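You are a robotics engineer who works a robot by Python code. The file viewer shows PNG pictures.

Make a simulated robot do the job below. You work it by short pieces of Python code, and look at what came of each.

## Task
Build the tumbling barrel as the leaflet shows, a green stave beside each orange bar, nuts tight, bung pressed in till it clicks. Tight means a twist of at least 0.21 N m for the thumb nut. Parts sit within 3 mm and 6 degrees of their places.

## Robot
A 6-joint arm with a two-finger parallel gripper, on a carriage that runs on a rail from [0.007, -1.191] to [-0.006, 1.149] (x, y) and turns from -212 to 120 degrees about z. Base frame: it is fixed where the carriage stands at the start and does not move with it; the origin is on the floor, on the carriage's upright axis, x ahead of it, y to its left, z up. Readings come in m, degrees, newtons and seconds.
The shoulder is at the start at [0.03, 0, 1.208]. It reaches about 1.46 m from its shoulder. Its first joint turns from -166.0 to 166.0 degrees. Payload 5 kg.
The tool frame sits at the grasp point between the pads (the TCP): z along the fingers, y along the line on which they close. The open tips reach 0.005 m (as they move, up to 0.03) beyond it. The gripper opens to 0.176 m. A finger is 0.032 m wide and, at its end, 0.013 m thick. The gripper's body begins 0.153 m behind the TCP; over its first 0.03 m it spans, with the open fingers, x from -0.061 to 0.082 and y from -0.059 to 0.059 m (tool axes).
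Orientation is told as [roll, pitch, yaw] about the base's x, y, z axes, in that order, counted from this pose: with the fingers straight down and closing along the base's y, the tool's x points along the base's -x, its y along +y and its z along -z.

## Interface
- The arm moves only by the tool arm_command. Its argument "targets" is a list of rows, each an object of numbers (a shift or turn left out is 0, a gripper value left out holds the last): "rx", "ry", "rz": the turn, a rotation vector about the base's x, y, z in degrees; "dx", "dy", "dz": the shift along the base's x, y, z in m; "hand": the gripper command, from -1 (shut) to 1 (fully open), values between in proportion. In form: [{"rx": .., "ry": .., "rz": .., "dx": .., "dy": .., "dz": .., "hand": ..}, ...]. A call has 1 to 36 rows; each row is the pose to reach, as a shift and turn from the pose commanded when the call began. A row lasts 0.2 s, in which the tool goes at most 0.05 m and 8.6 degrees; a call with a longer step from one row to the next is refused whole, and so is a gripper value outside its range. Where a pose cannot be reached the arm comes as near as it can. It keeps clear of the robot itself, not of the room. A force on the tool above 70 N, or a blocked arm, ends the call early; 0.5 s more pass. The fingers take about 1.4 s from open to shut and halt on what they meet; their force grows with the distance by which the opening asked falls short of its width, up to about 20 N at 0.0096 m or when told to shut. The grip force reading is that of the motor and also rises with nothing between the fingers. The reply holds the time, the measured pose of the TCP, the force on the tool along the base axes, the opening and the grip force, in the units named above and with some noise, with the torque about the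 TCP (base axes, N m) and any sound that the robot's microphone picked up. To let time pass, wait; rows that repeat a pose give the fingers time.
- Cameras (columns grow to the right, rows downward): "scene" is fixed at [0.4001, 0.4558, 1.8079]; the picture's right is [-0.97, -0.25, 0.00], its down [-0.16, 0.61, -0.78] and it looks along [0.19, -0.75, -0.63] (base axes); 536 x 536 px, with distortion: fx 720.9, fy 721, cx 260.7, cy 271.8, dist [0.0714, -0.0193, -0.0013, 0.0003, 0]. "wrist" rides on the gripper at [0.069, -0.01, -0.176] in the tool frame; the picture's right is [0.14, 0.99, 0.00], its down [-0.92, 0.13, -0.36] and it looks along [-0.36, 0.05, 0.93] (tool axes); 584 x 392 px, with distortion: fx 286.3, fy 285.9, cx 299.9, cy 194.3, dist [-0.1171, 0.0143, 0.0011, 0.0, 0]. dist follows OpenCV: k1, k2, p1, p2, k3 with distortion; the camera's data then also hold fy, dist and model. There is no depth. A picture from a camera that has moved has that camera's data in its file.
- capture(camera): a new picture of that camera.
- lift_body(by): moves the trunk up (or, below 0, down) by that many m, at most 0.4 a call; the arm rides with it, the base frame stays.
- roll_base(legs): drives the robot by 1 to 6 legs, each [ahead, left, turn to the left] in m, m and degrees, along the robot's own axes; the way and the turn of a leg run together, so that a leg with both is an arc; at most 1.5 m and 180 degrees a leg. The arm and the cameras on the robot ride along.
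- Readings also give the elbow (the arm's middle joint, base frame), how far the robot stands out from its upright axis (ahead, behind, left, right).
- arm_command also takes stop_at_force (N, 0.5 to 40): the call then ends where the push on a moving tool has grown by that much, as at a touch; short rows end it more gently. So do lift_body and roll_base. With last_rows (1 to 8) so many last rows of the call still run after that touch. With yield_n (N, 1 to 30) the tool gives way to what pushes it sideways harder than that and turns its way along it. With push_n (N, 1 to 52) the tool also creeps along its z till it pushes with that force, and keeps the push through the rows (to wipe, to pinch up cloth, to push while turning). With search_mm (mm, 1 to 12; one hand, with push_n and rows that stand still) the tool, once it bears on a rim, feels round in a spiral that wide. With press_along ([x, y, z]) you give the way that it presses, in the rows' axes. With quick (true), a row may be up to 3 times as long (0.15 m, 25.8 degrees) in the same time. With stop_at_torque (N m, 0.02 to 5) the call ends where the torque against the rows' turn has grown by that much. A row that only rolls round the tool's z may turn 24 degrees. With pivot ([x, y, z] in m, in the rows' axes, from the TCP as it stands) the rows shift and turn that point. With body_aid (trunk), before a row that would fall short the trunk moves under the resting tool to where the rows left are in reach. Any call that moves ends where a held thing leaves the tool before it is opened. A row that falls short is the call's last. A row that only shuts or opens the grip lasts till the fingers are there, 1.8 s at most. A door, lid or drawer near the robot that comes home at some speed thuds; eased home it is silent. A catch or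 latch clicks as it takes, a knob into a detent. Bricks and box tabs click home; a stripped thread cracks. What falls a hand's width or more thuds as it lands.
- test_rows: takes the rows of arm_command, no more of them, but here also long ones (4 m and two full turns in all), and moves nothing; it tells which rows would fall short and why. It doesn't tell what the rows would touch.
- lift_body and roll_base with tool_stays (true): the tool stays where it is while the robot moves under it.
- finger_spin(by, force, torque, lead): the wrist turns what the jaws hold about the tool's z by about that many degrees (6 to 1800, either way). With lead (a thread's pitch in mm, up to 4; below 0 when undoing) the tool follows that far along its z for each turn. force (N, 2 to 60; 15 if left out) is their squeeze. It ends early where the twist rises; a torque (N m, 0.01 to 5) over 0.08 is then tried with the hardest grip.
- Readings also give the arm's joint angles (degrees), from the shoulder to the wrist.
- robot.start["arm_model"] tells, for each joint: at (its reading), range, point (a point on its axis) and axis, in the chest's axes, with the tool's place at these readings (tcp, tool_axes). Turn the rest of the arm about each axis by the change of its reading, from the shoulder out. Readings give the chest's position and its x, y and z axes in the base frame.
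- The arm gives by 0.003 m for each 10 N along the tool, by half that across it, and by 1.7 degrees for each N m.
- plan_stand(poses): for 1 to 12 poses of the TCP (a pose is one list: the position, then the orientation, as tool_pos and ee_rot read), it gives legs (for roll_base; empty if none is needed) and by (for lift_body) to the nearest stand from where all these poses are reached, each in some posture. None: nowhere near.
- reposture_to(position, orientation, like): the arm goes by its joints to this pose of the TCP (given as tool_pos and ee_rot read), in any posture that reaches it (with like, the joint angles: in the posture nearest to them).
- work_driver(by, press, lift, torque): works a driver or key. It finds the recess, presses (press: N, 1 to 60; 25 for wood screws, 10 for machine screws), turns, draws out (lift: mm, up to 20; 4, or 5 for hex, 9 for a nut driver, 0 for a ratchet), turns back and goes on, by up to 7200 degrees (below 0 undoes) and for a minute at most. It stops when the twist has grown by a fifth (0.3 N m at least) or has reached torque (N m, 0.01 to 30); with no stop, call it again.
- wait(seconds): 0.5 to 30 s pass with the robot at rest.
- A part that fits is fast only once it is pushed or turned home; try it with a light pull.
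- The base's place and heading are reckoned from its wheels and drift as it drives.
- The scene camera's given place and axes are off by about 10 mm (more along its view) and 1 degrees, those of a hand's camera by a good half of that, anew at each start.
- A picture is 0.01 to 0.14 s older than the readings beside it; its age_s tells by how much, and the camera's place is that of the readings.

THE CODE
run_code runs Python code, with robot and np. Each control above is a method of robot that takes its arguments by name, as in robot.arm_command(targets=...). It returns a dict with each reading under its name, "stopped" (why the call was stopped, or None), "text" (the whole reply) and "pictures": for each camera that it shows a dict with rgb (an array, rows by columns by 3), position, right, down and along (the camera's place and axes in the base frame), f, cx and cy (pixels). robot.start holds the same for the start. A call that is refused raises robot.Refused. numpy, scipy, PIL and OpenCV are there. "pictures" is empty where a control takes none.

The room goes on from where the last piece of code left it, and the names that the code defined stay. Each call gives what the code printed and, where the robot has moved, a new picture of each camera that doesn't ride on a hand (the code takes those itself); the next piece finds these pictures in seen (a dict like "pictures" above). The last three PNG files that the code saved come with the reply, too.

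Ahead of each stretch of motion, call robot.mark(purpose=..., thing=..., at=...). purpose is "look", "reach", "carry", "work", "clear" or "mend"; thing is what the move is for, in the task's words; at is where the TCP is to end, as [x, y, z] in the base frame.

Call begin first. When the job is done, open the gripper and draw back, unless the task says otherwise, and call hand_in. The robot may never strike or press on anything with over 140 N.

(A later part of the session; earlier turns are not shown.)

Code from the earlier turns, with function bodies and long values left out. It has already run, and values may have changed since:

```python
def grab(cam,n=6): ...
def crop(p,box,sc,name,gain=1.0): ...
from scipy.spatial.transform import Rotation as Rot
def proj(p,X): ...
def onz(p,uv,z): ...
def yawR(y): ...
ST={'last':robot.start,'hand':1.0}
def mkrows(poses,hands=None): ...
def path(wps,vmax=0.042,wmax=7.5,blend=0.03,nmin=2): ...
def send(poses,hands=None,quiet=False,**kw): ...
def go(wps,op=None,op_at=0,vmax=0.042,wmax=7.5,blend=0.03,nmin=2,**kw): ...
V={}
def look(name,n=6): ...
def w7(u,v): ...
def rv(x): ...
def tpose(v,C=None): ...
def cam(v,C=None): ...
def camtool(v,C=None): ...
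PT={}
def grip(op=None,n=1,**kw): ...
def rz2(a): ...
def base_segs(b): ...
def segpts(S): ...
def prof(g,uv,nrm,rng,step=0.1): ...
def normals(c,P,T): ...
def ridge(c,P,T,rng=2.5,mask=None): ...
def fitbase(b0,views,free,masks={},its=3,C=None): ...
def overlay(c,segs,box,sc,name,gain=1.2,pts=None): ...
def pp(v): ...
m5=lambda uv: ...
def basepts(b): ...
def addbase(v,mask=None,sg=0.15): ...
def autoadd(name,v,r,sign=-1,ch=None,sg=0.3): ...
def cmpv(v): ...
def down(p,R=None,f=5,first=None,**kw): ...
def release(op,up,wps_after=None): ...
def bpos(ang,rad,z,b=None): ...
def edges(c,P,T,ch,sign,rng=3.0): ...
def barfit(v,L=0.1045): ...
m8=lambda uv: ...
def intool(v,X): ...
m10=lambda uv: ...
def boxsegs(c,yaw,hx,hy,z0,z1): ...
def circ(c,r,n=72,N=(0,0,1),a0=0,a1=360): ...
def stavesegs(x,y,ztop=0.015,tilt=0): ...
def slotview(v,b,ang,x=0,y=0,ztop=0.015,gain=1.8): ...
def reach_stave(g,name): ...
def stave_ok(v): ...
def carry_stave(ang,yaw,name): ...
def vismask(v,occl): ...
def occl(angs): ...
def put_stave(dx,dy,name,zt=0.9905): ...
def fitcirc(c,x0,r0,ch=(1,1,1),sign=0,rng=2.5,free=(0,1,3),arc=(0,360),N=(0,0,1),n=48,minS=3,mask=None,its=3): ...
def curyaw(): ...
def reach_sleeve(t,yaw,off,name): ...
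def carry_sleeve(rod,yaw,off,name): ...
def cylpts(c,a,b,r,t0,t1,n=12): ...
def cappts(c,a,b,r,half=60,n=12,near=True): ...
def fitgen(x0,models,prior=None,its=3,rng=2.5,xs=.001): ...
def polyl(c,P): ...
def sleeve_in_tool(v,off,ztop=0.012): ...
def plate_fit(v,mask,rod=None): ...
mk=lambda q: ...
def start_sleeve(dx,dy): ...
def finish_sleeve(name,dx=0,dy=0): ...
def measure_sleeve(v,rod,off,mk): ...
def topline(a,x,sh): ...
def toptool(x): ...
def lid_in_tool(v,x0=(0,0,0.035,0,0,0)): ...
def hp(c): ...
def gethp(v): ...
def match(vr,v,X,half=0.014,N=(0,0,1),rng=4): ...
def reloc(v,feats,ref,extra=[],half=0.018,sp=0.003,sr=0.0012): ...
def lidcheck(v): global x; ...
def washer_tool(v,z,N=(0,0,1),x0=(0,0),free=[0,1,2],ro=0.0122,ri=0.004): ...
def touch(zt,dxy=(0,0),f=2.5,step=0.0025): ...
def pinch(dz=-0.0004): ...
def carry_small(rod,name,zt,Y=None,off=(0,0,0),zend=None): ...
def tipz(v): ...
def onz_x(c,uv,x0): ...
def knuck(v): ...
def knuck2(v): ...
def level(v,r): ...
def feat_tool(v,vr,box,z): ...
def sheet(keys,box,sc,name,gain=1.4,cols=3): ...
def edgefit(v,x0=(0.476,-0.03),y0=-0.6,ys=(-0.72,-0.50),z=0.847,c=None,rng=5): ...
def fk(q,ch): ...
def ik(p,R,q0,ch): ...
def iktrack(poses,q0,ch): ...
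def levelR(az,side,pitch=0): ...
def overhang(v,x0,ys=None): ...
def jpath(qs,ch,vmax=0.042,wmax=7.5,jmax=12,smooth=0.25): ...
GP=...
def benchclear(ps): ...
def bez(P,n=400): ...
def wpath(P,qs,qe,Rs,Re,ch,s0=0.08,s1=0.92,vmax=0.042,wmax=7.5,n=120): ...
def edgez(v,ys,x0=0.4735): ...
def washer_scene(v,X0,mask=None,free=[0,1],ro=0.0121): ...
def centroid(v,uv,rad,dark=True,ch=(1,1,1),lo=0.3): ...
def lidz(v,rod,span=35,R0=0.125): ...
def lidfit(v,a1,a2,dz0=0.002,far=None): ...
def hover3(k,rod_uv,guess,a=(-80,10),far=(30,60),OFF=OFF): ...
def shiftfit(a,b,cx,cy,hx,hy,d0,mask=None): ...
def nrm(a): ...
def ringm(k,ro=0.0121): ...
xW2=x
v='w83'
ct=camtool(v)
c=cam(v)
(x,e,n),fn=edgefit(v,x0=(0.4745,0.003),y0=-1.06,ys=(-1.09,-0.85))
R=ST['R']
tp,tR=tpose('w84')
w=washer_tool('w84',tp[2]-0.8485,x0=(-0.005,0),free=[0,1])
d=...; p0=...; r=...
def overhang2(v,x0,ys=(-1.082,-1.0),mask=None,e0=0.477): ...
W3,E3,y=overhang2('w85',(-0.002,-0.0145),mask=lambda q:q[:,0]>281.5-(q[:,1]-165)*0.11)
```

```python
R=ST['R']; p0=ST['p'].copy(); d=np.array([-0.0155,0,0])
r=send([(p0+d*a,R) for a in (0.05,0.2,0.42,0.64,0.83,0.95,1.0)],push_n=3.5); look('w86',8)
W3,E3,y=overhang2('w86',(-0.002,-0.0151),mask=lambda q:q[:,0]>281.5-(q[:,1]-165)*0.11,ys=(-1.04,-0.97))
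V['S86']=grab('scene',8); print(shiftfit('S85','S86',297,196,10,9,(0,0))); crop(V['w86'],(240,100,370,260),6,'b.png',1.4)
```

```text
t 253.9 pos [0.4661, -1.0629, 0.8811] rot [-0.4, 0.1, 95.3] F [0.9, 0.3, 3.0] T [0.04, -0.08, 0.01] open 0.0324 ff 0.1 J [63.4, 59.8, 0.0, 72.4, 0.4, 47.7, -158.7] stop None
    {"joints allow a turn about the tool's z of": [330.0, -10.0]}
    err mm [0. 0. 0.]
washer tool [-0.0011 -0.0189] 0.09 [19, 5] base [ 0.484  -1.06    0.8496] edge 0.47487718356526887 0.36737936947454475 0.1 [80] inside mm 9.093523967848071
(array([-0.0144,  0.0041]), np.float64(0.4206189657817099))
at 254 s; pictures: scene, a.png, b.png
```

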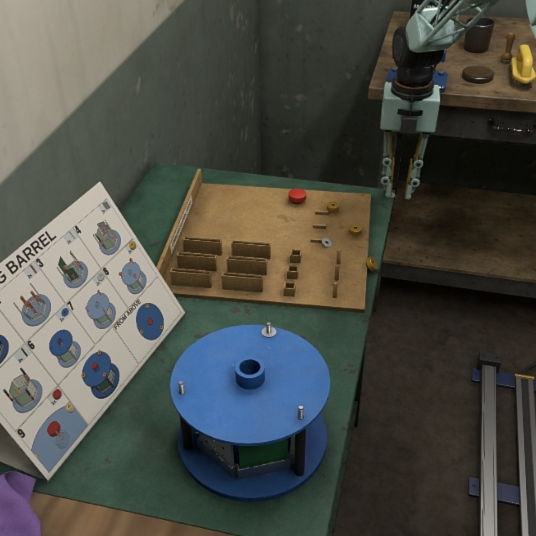

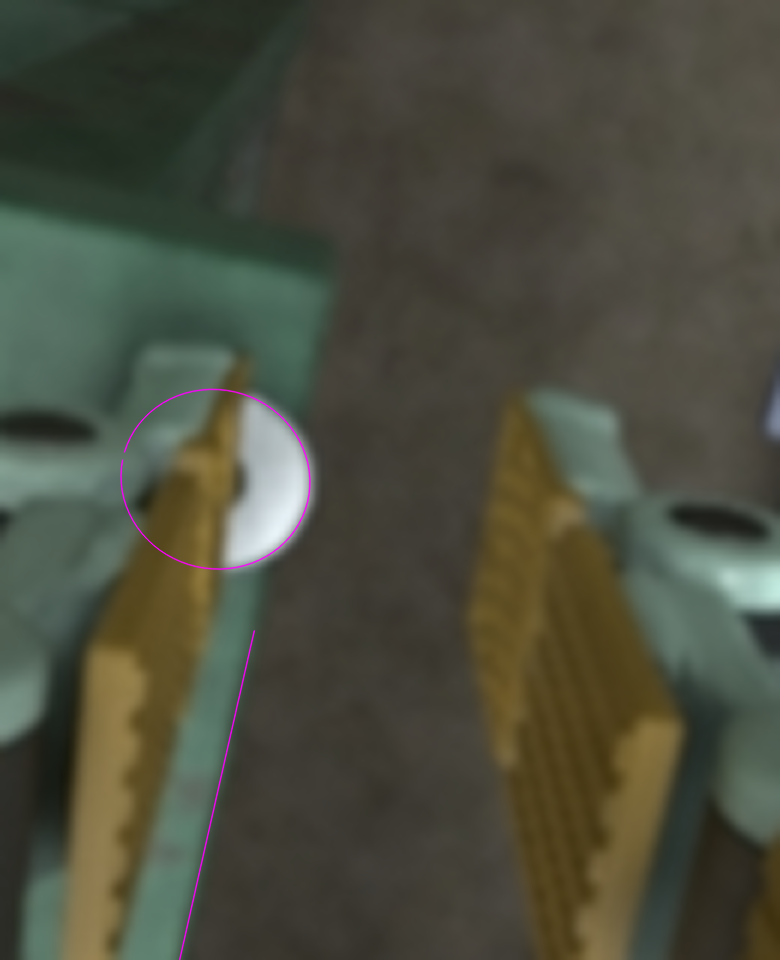

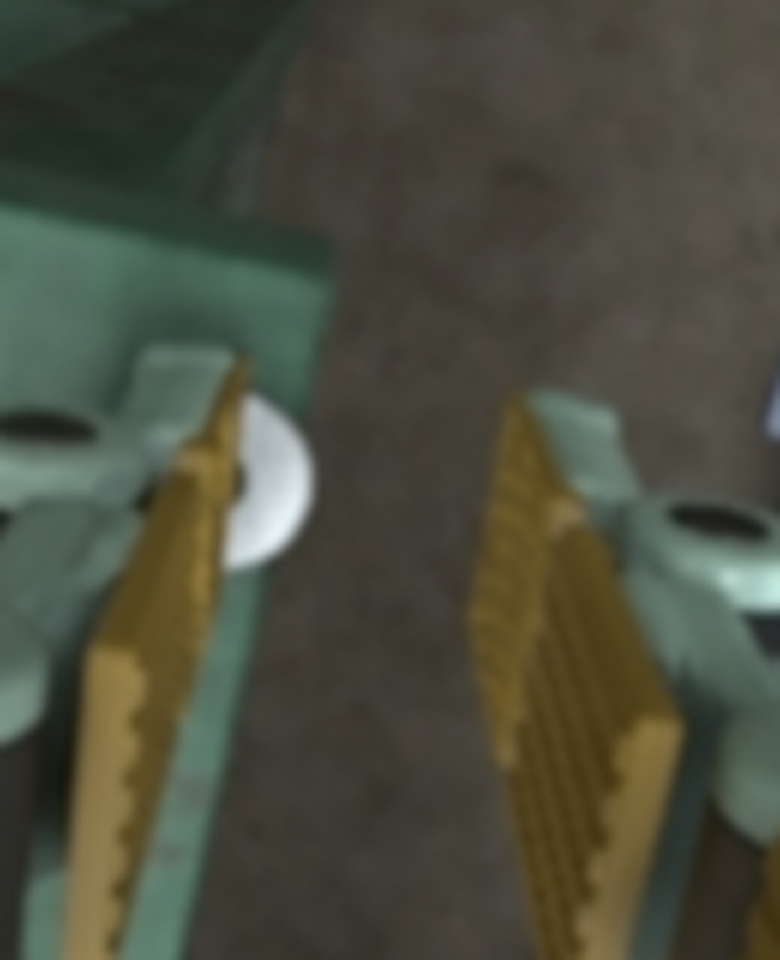

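```python
R=ST['R']; p0=ST['p'].copy(); d=np.array([-0.0066,0,0])
r=send([(p0+d*a,R) for a in (0.15,0.4,0.65,0.87,1.0)],push_n=3.5); look('w87',8)
W3,E3,y=overhang2('w87',(-0.001,-0.0205),mask=lambda q:q[:,0]>281.5-(q[:,1]-165)*0.11,ys=(-1.04,-0.97))
crop(V['w87'],(240,100,370,260),6,'b.png',1.4)
```

```text
t 255.4 pos [0.4593, -1.0615, 0.8806] rot [-0.2, 0.0, 95.2] F [1.4, -0.3, 3.7] T [0.0, -0.13, -0.02] open 0.0324 ff 0.8 J [63.7, 59.5, 0.0, 73.0, 0.3, 47.3, -159.0] stop None
    {"joints allow a turn about the tool's z of": [330.0, -10.0]}
    err mm [0. 0. 0.]
washer tool [-0.0012 -0.0208] 0.0 [17, 0] base [ 0.479  -1.0596  0.8496] edge 0.4857074877241384 8.138055953610596 0.68 [59] inside mm -6.75151979687133
at 255 s; pictures: scene, a.png, b.png
```

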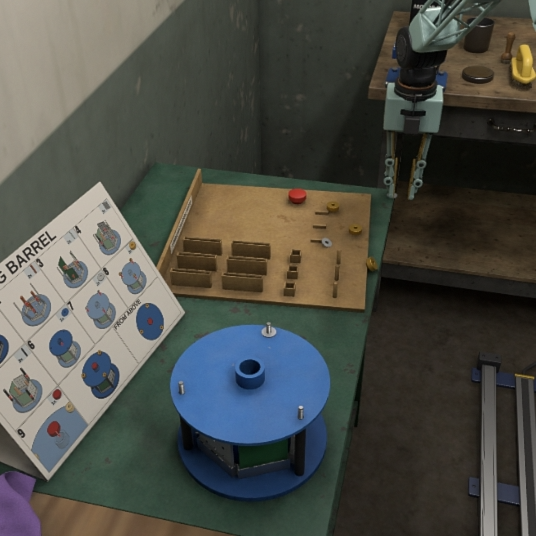

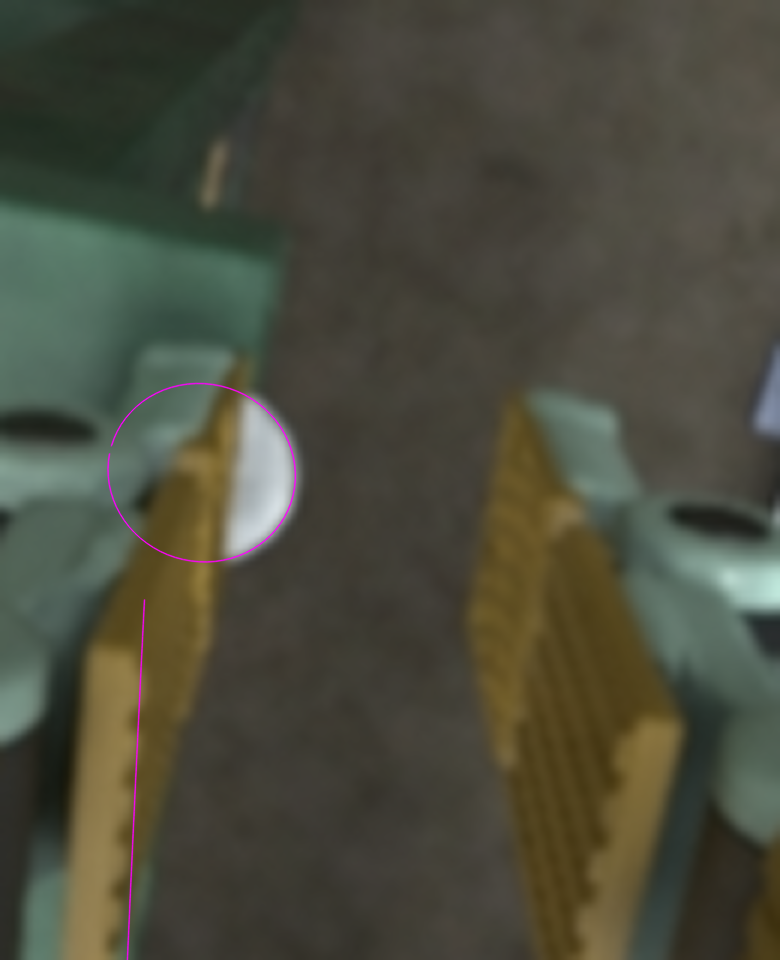

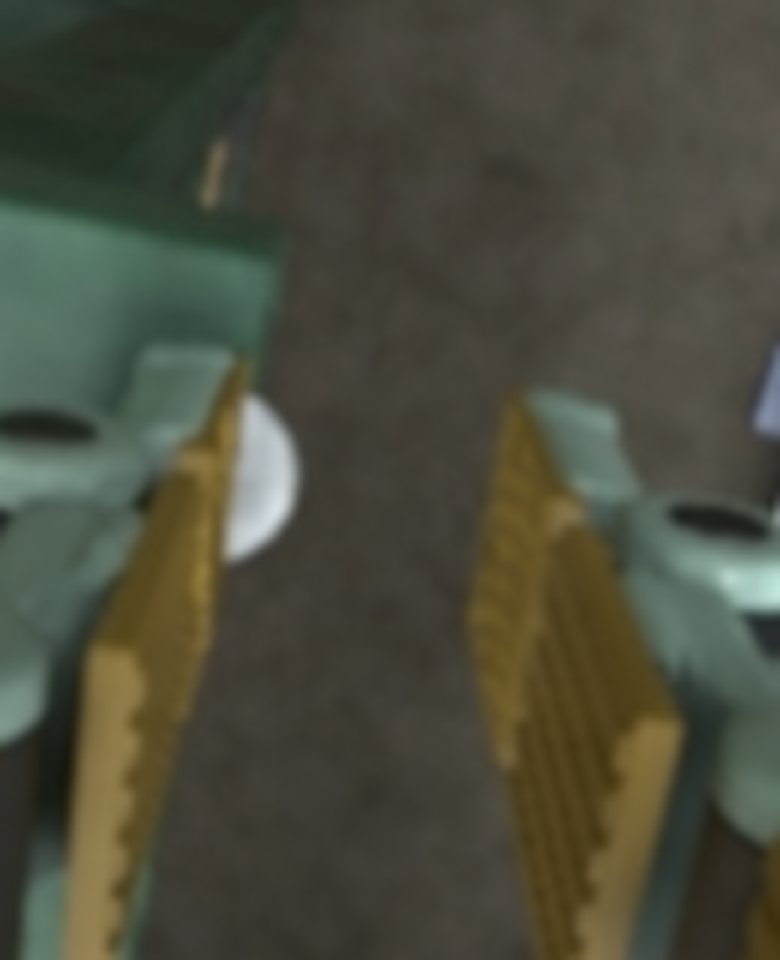

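```python
R=ST['R']; ST['p']=np.array(ST['last']['tool_pos'])-[0,0,0.001]; p0=ST['p'].copy()
Y=yawR(-28.5); hov=np.array([0.5939,-0.8148,0.912])
robot.mark(purpose='clear',thing='washer',at=(p0+[0,0,0.01]).tolist())
r=send([(p0+[0,0,0.002],R),(p0+[0,0,0.007],R)],quiet=True)
robot.mark(purpose='reach',thing='washer',at=[0.5939,-0.8148,0.889])
r=go([(p0+[0,0,0.05],R),(np.array([0.50,-0.97,0.975]),yawR(55)),(hov+[-0.01,-0.02,0.055],yawR(-20)),(hov+[0,0,0.025],Y),(hov,Y)],op=0.033,blend=0.02)
look('w88',8); V['S88']=grab('scene',10); crop(V['w88'],(0,0,584,392),2,'a.png',1.2); crop(V['S88'],(370,175,410,205),20,'b.png',1.2)
x,e,n=fitgen(xW2+[0,-0.005,0,0,0],[ringm('w88')],prior=lambda y:np.r_[(y[2]-xW2[2])/0.0005,(y[3:]-xW2[3:])/0.03],rng=4,its=4,xs=[.001]*3+[.05]*2); print(x,e,n,intool('w88',x[:3])); xW2b=x
overlay(cam('w88'),[circ(x[:3],0.012,40,nrm(x[3:5]),a1=369)[0]],(240,110,370,250),6,'c.png',1.2)
```

```text
t 260.5 pos [0.5952, -0.8155, 0.9119] rot [-0.1, 0.2, -28.7] F [0.3, -0.3, 0.1] T [-0.01, 0.07, -0.01] open 0.0326 ff 0.0 J [47.5, 49.1, 0.0, 95.0, -0.2, 36.1, -18.5] stop None
    {"joints allow a turn about the tool's z of": [190.0, -150.0]}
    err mm [ 1.3 -0.7 -0.1]
[ 0.5948 -0.8133  0.8641 -0.3945  0.2118] 0.1 [40] [-0.0005  0.0005  0.0484]
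at 260 s; pictures: scene, a.png, b.png, c.png
```

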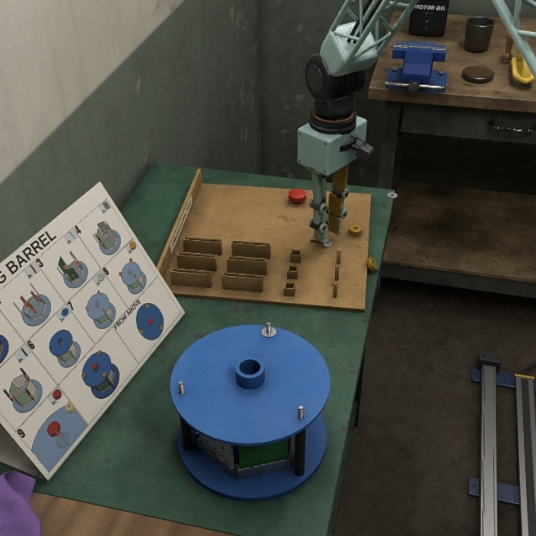

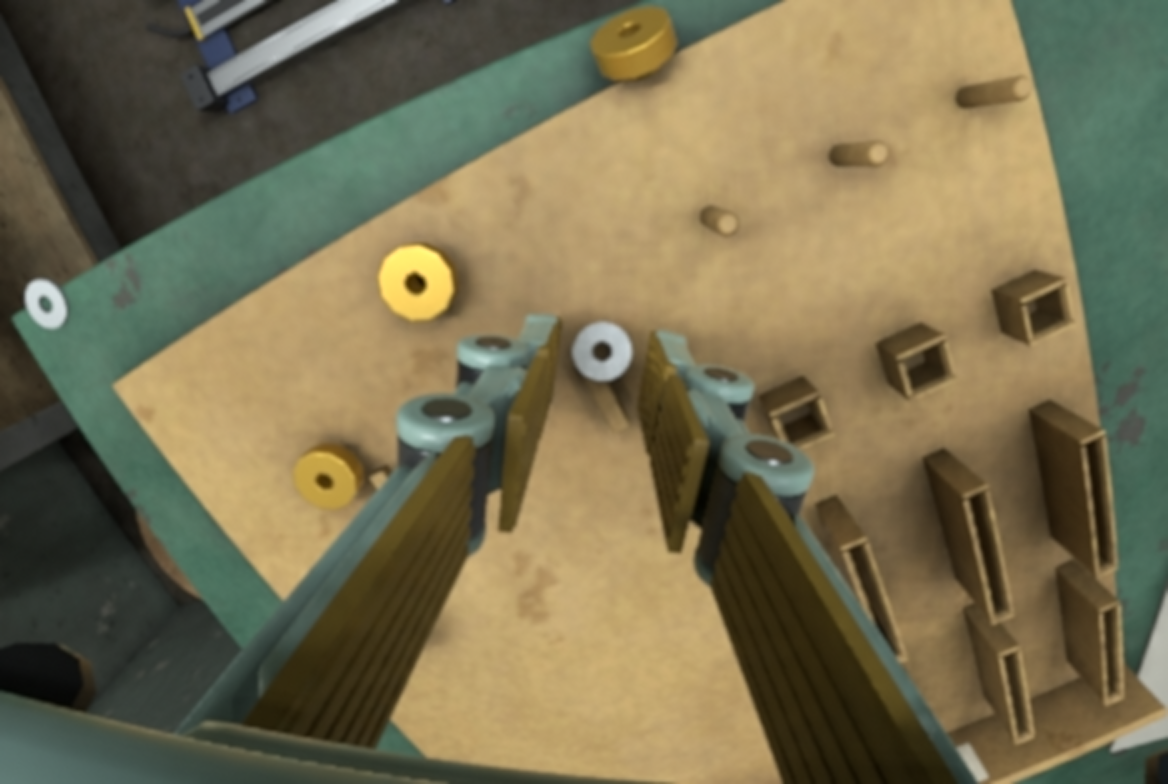

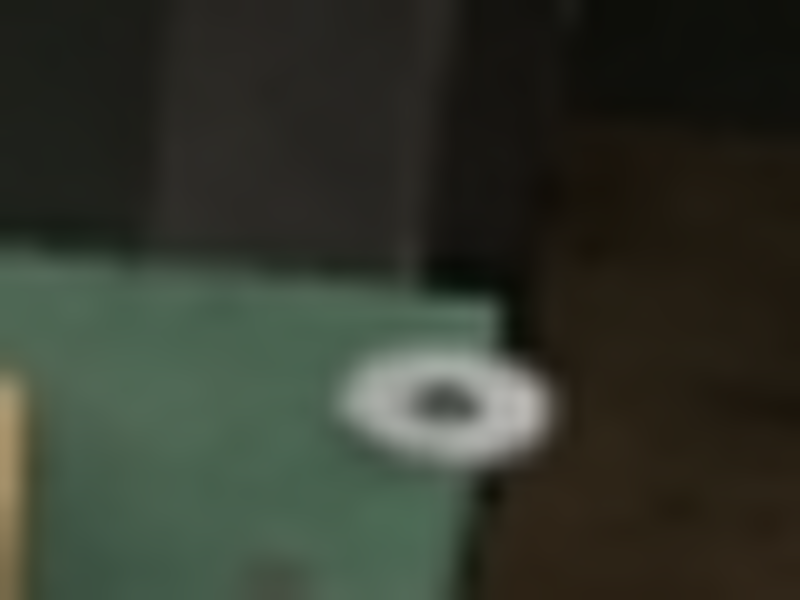

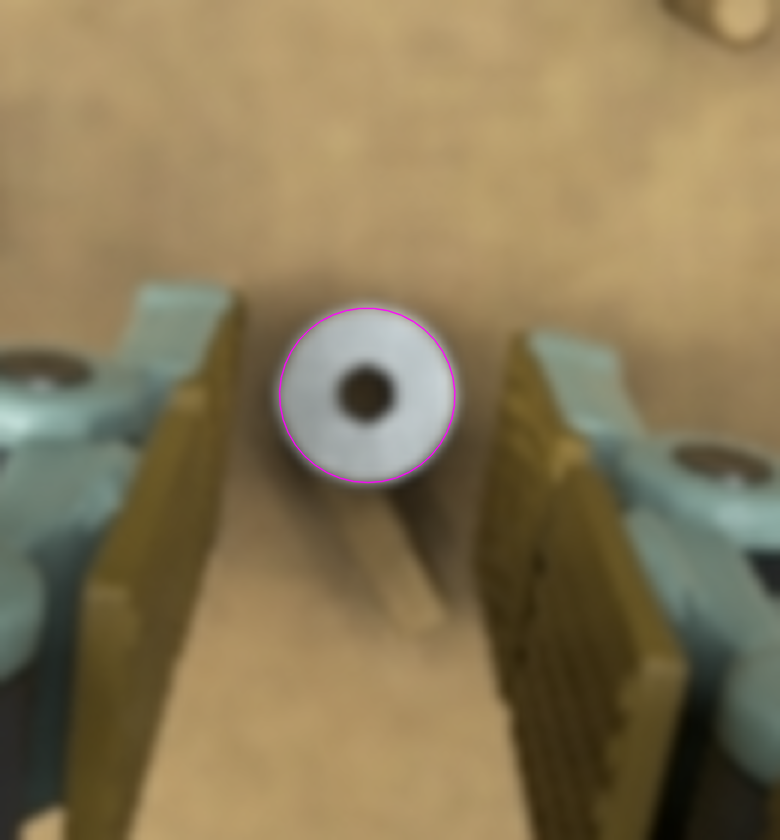

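```python
r=touch(0.8865,(-0.0003,0.0004),f=2.5,step=0.003); look('w89',8)
x,e,n=fitgen(xW2b,[ringm('w89')],prior=lambda y:np.r_[(y[2]-xW2[2])/0.001,(y[3:]-xW2[3:])/0.03],rng=4,its=4,xs=[.001]*3+[.05]*2); print(x,e,n,intool('w89',x[:3]))
overlay(cam('w89'),[circ(x[:3],0.012,40,nrm(x[3:5]),a1=369)[0]],(240,110,370,250),6,'c.png',1.2)
```

```text
t 263.0 pos [0.5948, -0.8153, 0.8892] rot [0.0, 0.0, -28.5] F [0.8, 0.0, 0.6] T [0.03, 0.01, 0.0] open 0.0326 ff 0.1 J [47.5, 50.6, 0.0, 95.0, 0.0, 34.3, -18.8] stop stopped in row 9: the force on the tool changed by as much as was asked; the commanded pose now lies on the row's line, as far along as the tool got
    {"joints allow a turn about the tool's z of": [190.0, -150.0], 'stopped in row 9': "the force on the tool changed by as much as was asked; the commanded pose now lies on the row's line, as far along as the tool got"}
    err mm [0. 0. 0.]
[ 0.5937 -0.8152  0.8648 -0.3955  0.212 ] 0.1 [40] [0.0015 0.0002 0.0242]
at 263 s; pictures: scene, c.png
```

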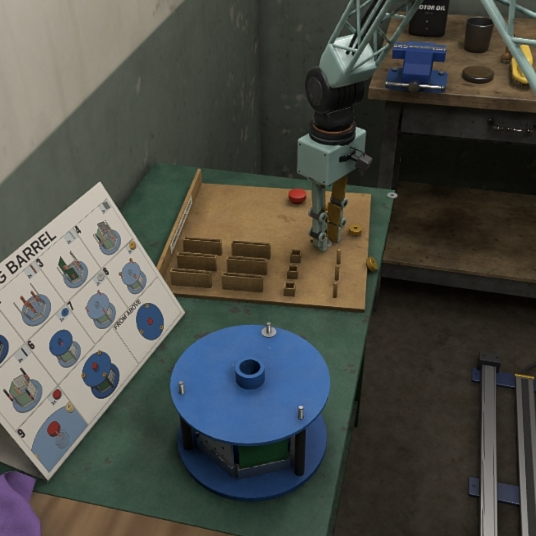

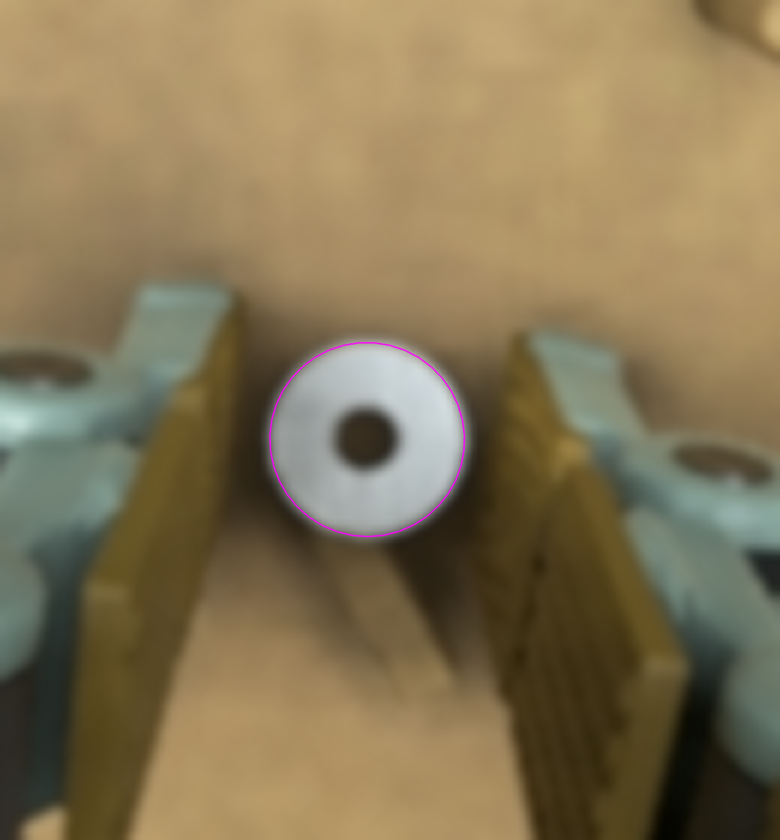

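```python
r=grip(0.020); look('w90',6)
def ring_tool(v,x0,prior=None):
    ct=camtool(v); nn=lambda x:-nrm(x[3:5])
    ms=[(ct,lambda x:circ(x[:3],0.0121,48,nn(x)),(0,0,1),0,12),(ct,lambda x:circ(x[:3],0.0041,24,nn(x)),(0,0,1),0,12)]
    x0=np.array(x0,float); return fitgen(x0,ms,prior=prior or (lambda y:np.r_[(y[2]-x0[2])/0.002,(y[3:]-x0[3:])/0.1]),rng=3,its=4,xs=[.001]*3+[.05]*2)
xt,e,n=ring_tool('w90',[0.0015,0,0.0245,-0.45,0]); print(xt,e,n)
if r['opening']>0.0225:
    robot.mark(purpose='carry',thing='washer',at=[0.709,-0.23,1.025])
    R=ST['R']; p0=ST['p'].copy(); r=send([(p0+[0,0,0.002],R),(p0+[0,0,0.005],R)]); look('w91',6); xt,e,n=ring_tool('w91',xt); print(xt,e,n)
    sheet(['w89','w90','w91'],(265,150,340,215),8,'a.png',1.2)
else: sheet(['w89','w90'],(265,150,340,215),8,'a.png',1.2,cols=2)
```

```text
t 263.6 pos [0.5948, -0.8153, 0.8892] rot [0.0, 0.0, -28.5] F [0.0, -1.3, 0.8] T [-0.02, -0.02, 0.03] open 0.0236 ff 6.3 J [47.5, 50.6, 0.0, 95.0, 0.0, 34.3, -18.7] stop None
    {'mean force': [-0.18, 0.11, -0.24], "joints allow a turn about the tool's z of": [190.0, -150.0]}
    err mm [ 0.4455 -0.7084  0.    ]
[ 0.0014 -0.0003  0.0248 -0.4473  0.0258] 0.19 [48, 24]
t 264.3 pos [0.5954, -0.816, 0.8949] rot [0.0, 0.0, -28.5] F [0.6, -0.2, 0.2] T [-0.02, -0.01, 0.04] open 0.0236 ff 5.9 J [47.5, 50.3, 0.0, 95.1, 0.0, 34.6, -18.7] stop None
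    {"joints allow a turn about the tool's z of": [190.0, -150.0]}
    err mm [ 1.0455 -1.4084  0.7   ]
[ 0.0014 -0.0002  0.0249 -0.4395  0.0398] 0.2 [48, 24]
at 264 s; pictures: scene, a.png
```

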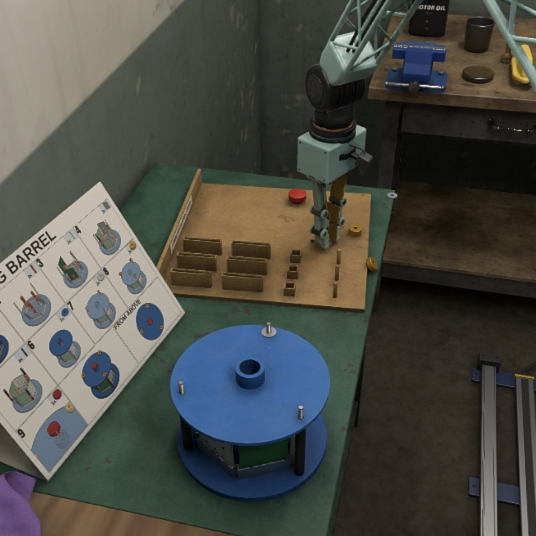

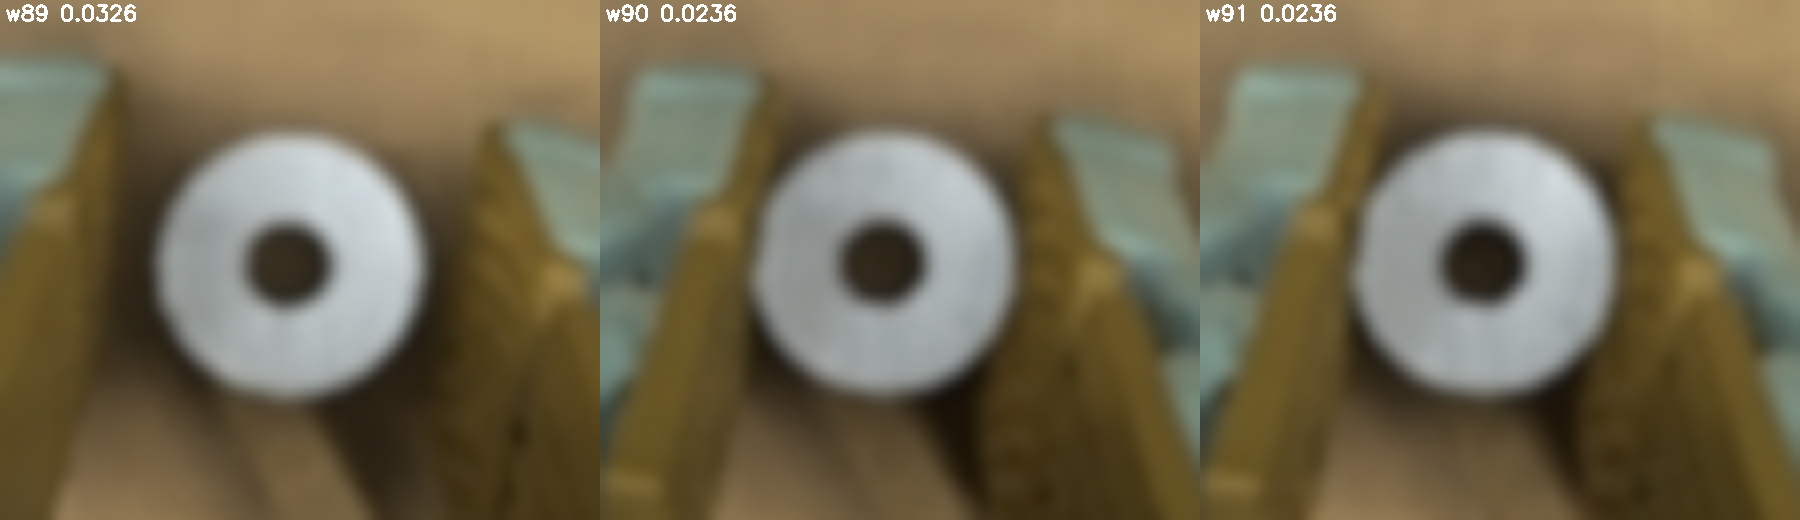

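```python
def align(a,b):
    a=a/np.linalg.norm(a); b=b/np.linalg.norm(b); c=np.cross(a,b); return rv(c/np.linalg.norm(c)*np.arctan2(np.linalg.norm(c),a@b))
ch=np.array(ST['last']['chest position']); qn=np.array(ST['last']['joint angles']); R=ST['R']; p0=ST['p'].copy()
nt=-nrm([-0.45,0.0]); Y0=yawR(-28.5); Y=align(Y0@nt,np.array([0,0,1.]))@Y0; off=xt[:3].copy()
t=np.r_[PT['rod1'][:2],1.0055+0.008]-Y@off; print(t)
Ri=lambda a:rv(Rot.from_matrix(Y@R.T).as_rotvec()*a)@R
ps=path([(p0+[0,0,0.05],R),(np.array([0.625,-0.66,1.075]),Ri(0.3)),(t+[-0.01,-0.04,0.05],Y),(t+[0,0,0.018],Y),(t,Y)],blend=0.02)
Q=iktrack(ps,qn,ch); print(np.round(Q[-1]),np.round(Q.min(0)),np.round(Q.max(0))); print(np.round([np.r_[p,(p+GP@R_.T)[:,2].min()] for p,R_ in ps],3))
tt=robot.test_rows(targets=mkrows(ps))['text']; print(tt)
if 'every row' in tt and Q[:,5].min()>8:
    robot.mark(purpose='carry',thing='washer',at=(t-[0,0,0.014]).tolist())
    r=send(ps); look('w92',10); V['S92']=grab('scene',10); crop(V['w92'],(0,0,584,392),2,'a.png',1.1); crop(V['w92'],(270,152,332,214),14,'b.png',1.1)
    xt,e,n=ring_tool('w92',xt); print(xt,e,n)
```

```text
[ 0.7192 -0.2354  1.0356]
[ 7. 42.  0. 96. 10. 65. 16.] [  7.  36.   0.  95.  -1.  36. -19.] [ 47.  49.   0. 100.  10.  68.  16.]
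[[ 0.594 -0.815  0.911  0.878]
 [ 0.595 -0.81   0.944  0.911]
 [ 0.601 -0.782  0.972  0.938]
 [ 0.607 -0.751  0.998  0.964]
 [ 0.613 -0.72   1.024  0.99 ]
 [ 0.619 -0.689  1.05   1.015]
 [ 0.626 -0.657  1.073  1.038]
 [ 0.634 -0.618  1.076  1.041]
 [ 0.643 -0.578  1.077  1.041]
 [ 0.652 -0.538  1.078  1.042]
 [ 0.66  -0.498  1.079  1.043]
 [ 0.669 -0.458  1.081  1.044]
 [ 0.678 -0.418  1.082  1.045]
 [ 0.687 -0.378  1.083  1.046]
 [ 0.696 -0.338  1.084  1.047]
 [ 0.704 -0.298  1.085  1.048]
 [ 0.713 -0.261  1.074  1.037]
 [ 0.719 -0.238  1.051  1.013]
 [ 0.719 -0.235  1.036  0.998]]
every row is in reach
t 268.5 pos [0.7194, -0.2359, 1.0363] rot [0.0, 24.5, -28.8] F [0.0, 0.8, -0.4] T [-0.02, 0.04, 0.01] open 0.0236 ff 6.5 J [7.1, 42.1, 0.0, 96.1, 9.7, 65.1, 15.8] stop None
    {"joints allow a turn about the tool's z of": [150.0, -180.0]}
    err mm [ 0.1728 -0.4639  0.6733]
[ 0.0016 -0.0004  0.0242 -0.4446  0.0572] 0.1 [47, 24]
at 269 s; pictures: scene, a.png, b.png
```

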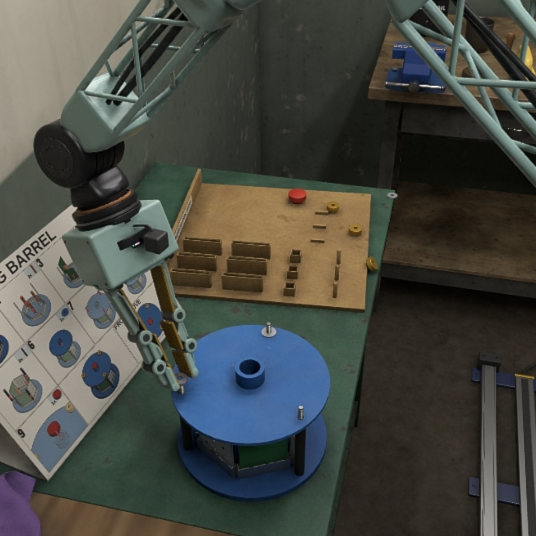

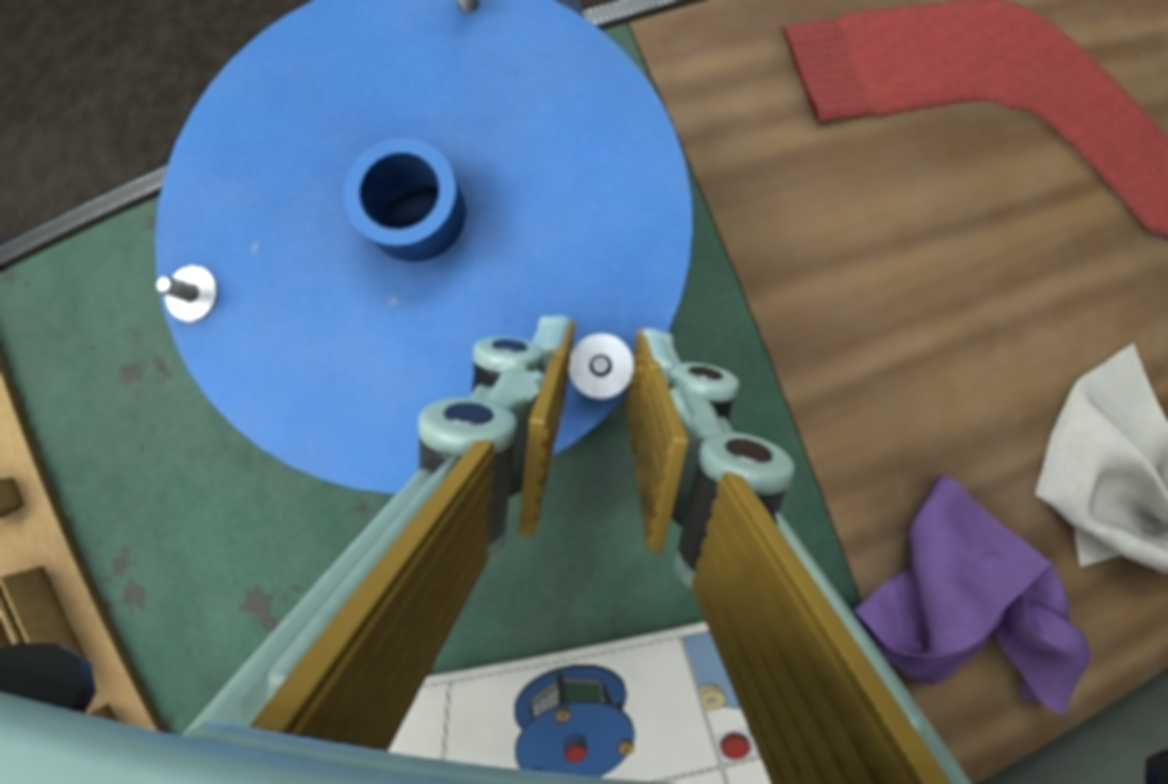

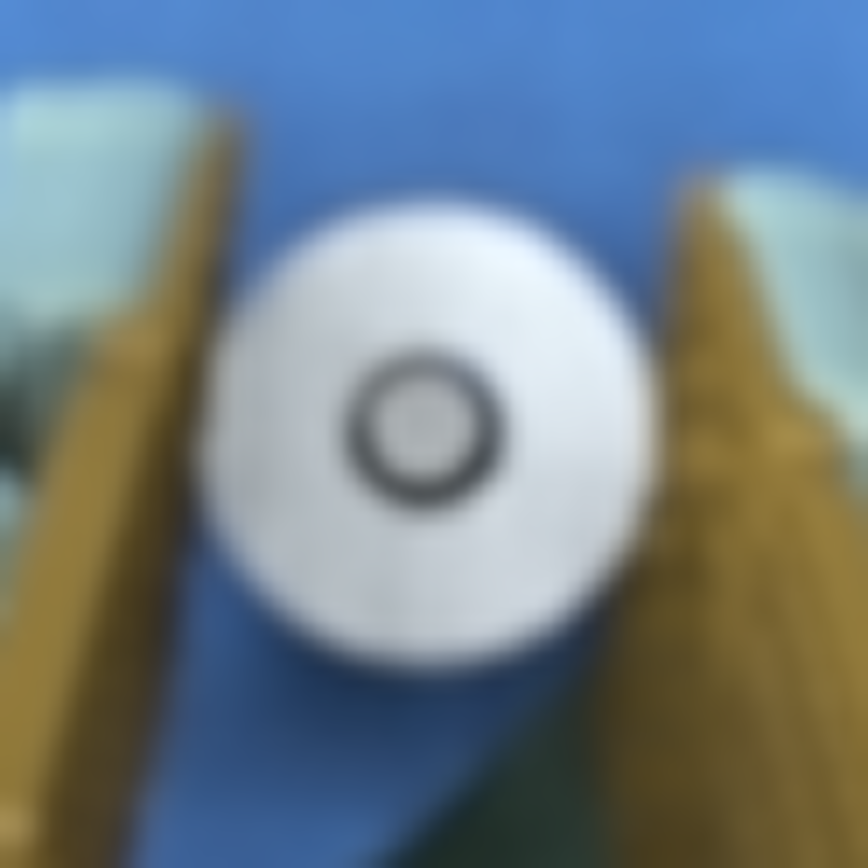

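```python
def tipoff(v,Xt,g,ztip=1.0055,rt=0.003):
    c=cam(v); tp,tR=tpose(v); Wc=tp+tR@Xt
    X0=onz(c,np.array(g,float),ztip)[0]
    y,e,n=fitgen(X0[:2],[(c,lambda y:circ(np.r_[y,ztip],rt,24),(1,1,1),0,10)],rng=1.0,its=4)
    print('tip',y,e,n,'centre',Wc,'tip-centre mm',(np.r_[y,ztip]-Wc)*1e3); return np.r_[y,ztip]-Wc
d=tipoff('w92',xt[:3],(270+425/14-.46,152+425/14-.46))
print(proj(camtool('w92'),xt[:3]), centroid('w92',(299.9,181.9),(4.5,4.5),dark=False))
```

```text
tip [ 0.708  -0.2287] 0.21 [18] centre [ 0.709  -0.2297  1.0154] tip-centre mm [-1.0154  0.9548 -9.9473]
[[299.9704 182.3634]] [299.8229 181.9128]
at 269 s; pictures: none, as the robot has not moved
```

```python
R=ST['R']; p0=ST['p'].copy()
r=send([(p0+[-0.0005,0.0005,-0.002],R),(p0+[-0.0008,0.0007,-0.004],R)]); look('w93',10)
g=centroid('w93',(299.9,182.4),(3.6,3.6),dark=False); d=tipoff('w93',xt[:3],g,ztip=1.0075); crop(V['w93'],(280,162,322,204),16,'a.png',1.1)
if np.hypot(*d[:2])<0.0008:
    p0=ST['p'].copy(); dd=np.r_[d[:2]*0.6,0]
    r=send([(p0+dd+[0,0,-0.0014*(i+1)],R) for i in range(7)],stop_at_force=2.5); look('w94',8); crop(V['w94'],(270,152,332,214),12,'b.png',1.1); print(ring_tool('w94',xt))
    V['S94']=grab('scene',8); crop(V['S94'],(160,362,205,407),16,'c.png',1.2)
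```

```text
t 269.2 pos [0.7176, -0.2352, 1.0323] rot [-0.1, 24.3, -28.6] F [-0.1, -1.0, 0.0] T [0.01, 0.0, -0.05] open 0.0236 ff 6.2 J [7.0, 42.2, 0.0, 96.5, 9.7, 64.4, 15.7] stop None
    {"joints allow a turn about the tool's z of": [150.0, -180.0]}
    err mm [-0.8272 -0.4639  0.6733]
tip [ 0.7074 -0.229 ] 0.29 [24] centre [ 0.7075 -0.2291  1.0113] tip-centre mm [-0.0486  0.0625 -3.8099]
t 271.5 pos [0.7181, -0.2356, 1.0197] rot [-0.1, 24.4, -28.6] F [0.3, 0.6, -0.2] T [0.03, -0.02, -0.01] open 0.0236 ff 6.8 J [7.1, 42.9, 0.0, 96.7, 9.8, 63.6, 15.5] stop stopped in row 7: the force on the tool changed by as much as was asked; the commanded pose now lies on the row's line, as far along as the tool got
    {"joints allow a turn about the tool's z of": [150.0, -180.0], 'stopped in row 7': "the force on the tool changed by as much as was asked; the commanded pose now lies on the row's line, as far along as the tool got"}
    err mm [0. 0. 0.]
(array([ 0.0017, -0.0003,  0.0239, -0.4436,  0.0649]), 0.11, [48, 21])
at 272 s; pictures: scene, a.png, b.png, c.png
```

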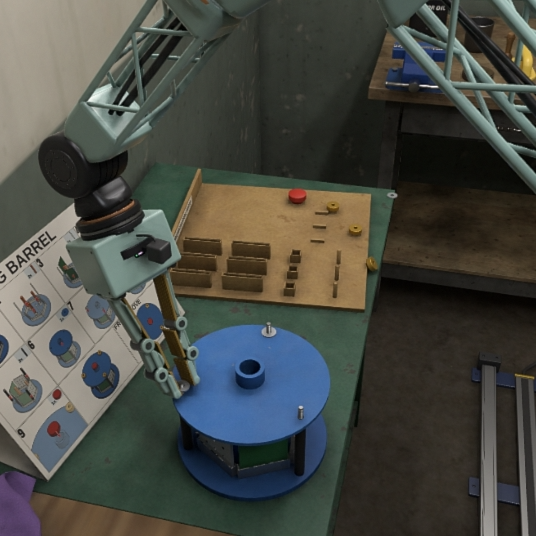

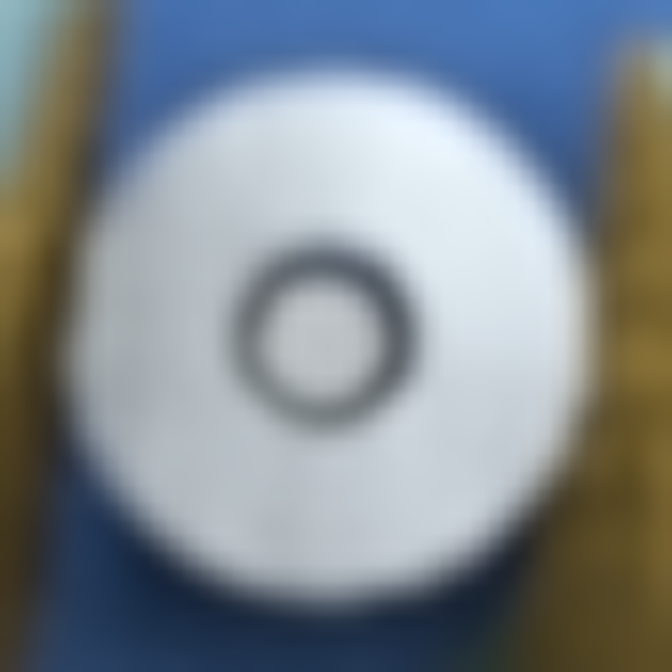

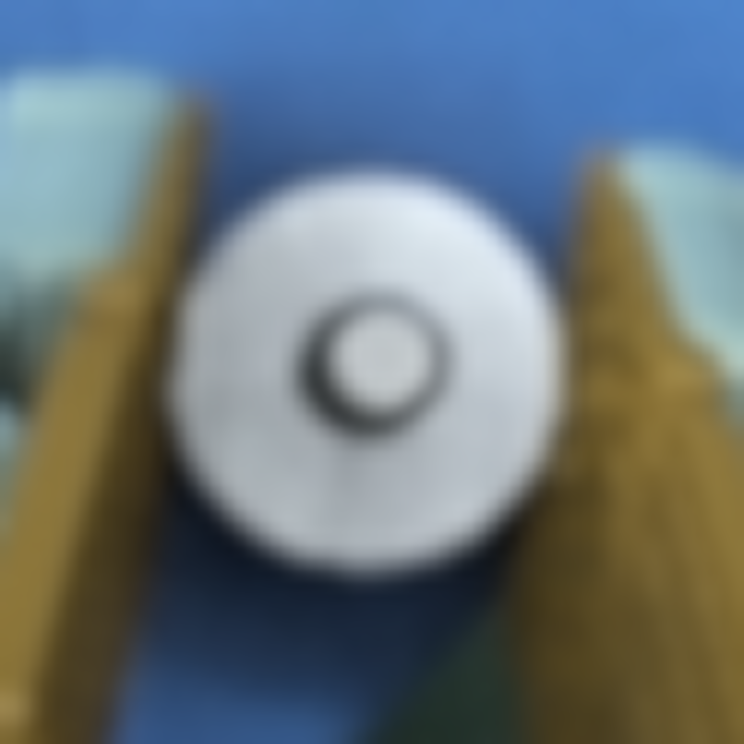

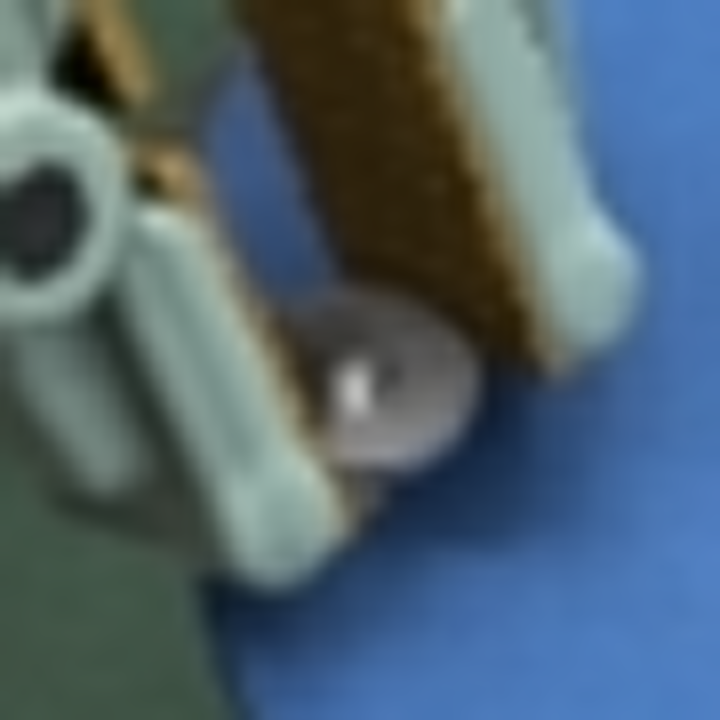

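```python
R=ST['R']; p0=ST['p'].copy()
robot.mark(purpose='clear',thing='washer',at=(p0+[0,0,0.035]).tolist())
ch=np.array(ST['last']['chest position']); qn=np.array(ST['last']['joint angles'])
X3,e,n=washer_scene('S88',[0.479,-1.0596,0.849]); print(X3,e,n)
H=levelR(0,-1); pre=np.array([0.4245,-1.0585,0.8510])
sv=dict(ST); ST['p']=p0+[0,0,0.002]
Ri=lambda a:rv(Rot.from_matrix(H@R.T).as_rotvec()*a)@R
print(np.degrees(Rot.from_matrix(H@R.T).magnitude()))
ps=path([(p0+[0,0,0.055],R),(np.array([0.62,-0.45,1.10]),Ri(0.2)),(np.array([0.46,-0.80,1.02]),Ri(0.7)),(np.array([0.395,-1.02,0.90]),H),(pre+[-0.025,0,0.004],H),(pre,H)],blend=0.03)
Q=iktrack(ps,qn,ch); print(len(ps)); print(np.round(Q)); print(np.round([np.r_[p,(p+GP@R_.T)[:,2].min()] for p,R_ in ps],3)); print(benchclear(ps))
print(robot.test_rows(targets=mkrows(ps))['text']); ST.update(sv)
```

```text
[ 0.4797 -1.0582  0.849 ] 0.11 [44]
153.88123177205992
27
[[   7.   42.    0.   97.   10.   65.   16.]
 [   7.   40.    0.   96.    9.   67.   16.]
 [   8.   37.    0.   99.    5.   64.   14.]
 [  10.   35.    0.  102.    1.   60.   12.]
 [  11.   32.    0.  106.   -4.   55.   10.]
 [  13.   30.    0.  110.   -8.   51.    8.]
 [  15.   28.    0.  113.  -13.   46.    6.]
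 [  18.   26.    0.  117.  -19.   40.    6.]
 [  20.   25.    0.  123.  -29.   31.    8.]
 [  22.   24.    0.  128.  -45.   22.   17.]
 [  26.   23.    0.  133.  -74.   16.   39.]
 [  30.   24.    0.  137. -122.   15.   78.]
 [  36.   25.    0.  141. -156.   22.  104.]
 [  42.   28.    0.  144. -175.   32.  112.]
 [  49.   31.    0.  145. -188.   43.  113.]
 [  56.   35.    0.  146. -199.   52.  111.]
 [  63.   39.    0.  144. -210.   60.  108.]
 [  70.   44.    0.  141. -220.   66.  105.]
 [  75.   49.    0.  136. -229.   70.  103.]
 [  79.   54.    0.  129. -238.   73.  101.]
 [  82.   58.    0.  121. -247.   77.  101.]
 [  85.   63.    0.  113. -254.   80.  102.]
 [  86.   68.    0.  103. -261.   84.  104.]
 [  88.   74.    0.   90. -268.   89.  106.]
 [  88.   77.    0.   84. -268.   89.  109.]
 [  87.   80.    0.   79. -267.   89.  111.]
 [  86.   80.    0.   79. -266.   89.  111.]]
[[ 0.718 -0.236  1.039  1.001]
 [ 0.715 -0.242  1.068  1.03 ]
 [ 0.701 -0.273  1.079  1.041]
 [ 0.684 -0.311  1.084  1.045]
 [ 0.666 -0.349  1.088  1.049]
 [ 0.649 -0.386  1.092  1.053]
 [ 0.632 -0.424  1.097  1.057]
 [ 0.615 -0.46   1.097  1.057]
 [ 0.6   -0.494  1.09   1.049]
 [ 0.584 -0.528  1.082  1.038]
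 [ 0.569 -0.562  1.074  1.028]
 [ 0.553 -0.596  1.067  1.018]
 [ 0.538 -0.63   1.059  1.009]
 [ 0.522 -0.664  1.051  1.001]
 [ 0.507 -0.698  1.043  0.992]
 [ 0.491 -0.731  1.036  0.984]
 [ 0.476 -0.765  1.028  0.977]
 [ 0.461 -0.799  1.018  0.969]
 [ 0.45  -0.834  1.001  0.953]
 [ 0.439 -0.87   0.982  0.933]
 [ 0.429 -0.905  0.963  0.909]
 [ 0.418 -0.941  0.943  0.883]
 [ 0.408 -0.976  0.924  0.859]
 [ 0.399 -1.011  0.903  0.833]
 [ 0.398 -1.041  0.876  0.806]
 [ 0.409 -1.058  0.854  0.784]
 [ 0.424 -1.058  0.851  0.781]]
[144. 173. 184. 188. 192. 196. 200. 200. 192. 181. 171. 161. 152. 144. 135. 127. 120. 112.  96.  80.  66.  54.  45.  43.  42.  31.  15.]
would fall short: row 14, 15, 16, 17, 18, 19, 20, 21, 22, 23, 24, 25, 26, 27 (row 14: joint 4 at its end (1 is at the shoulder); short by 0.019 m and 4.0 degrees; another posture of the arm reaches the last pose; with body_aid the robot looks for a place from which the rows are in reach)
at 272 s; pictures: scene
```

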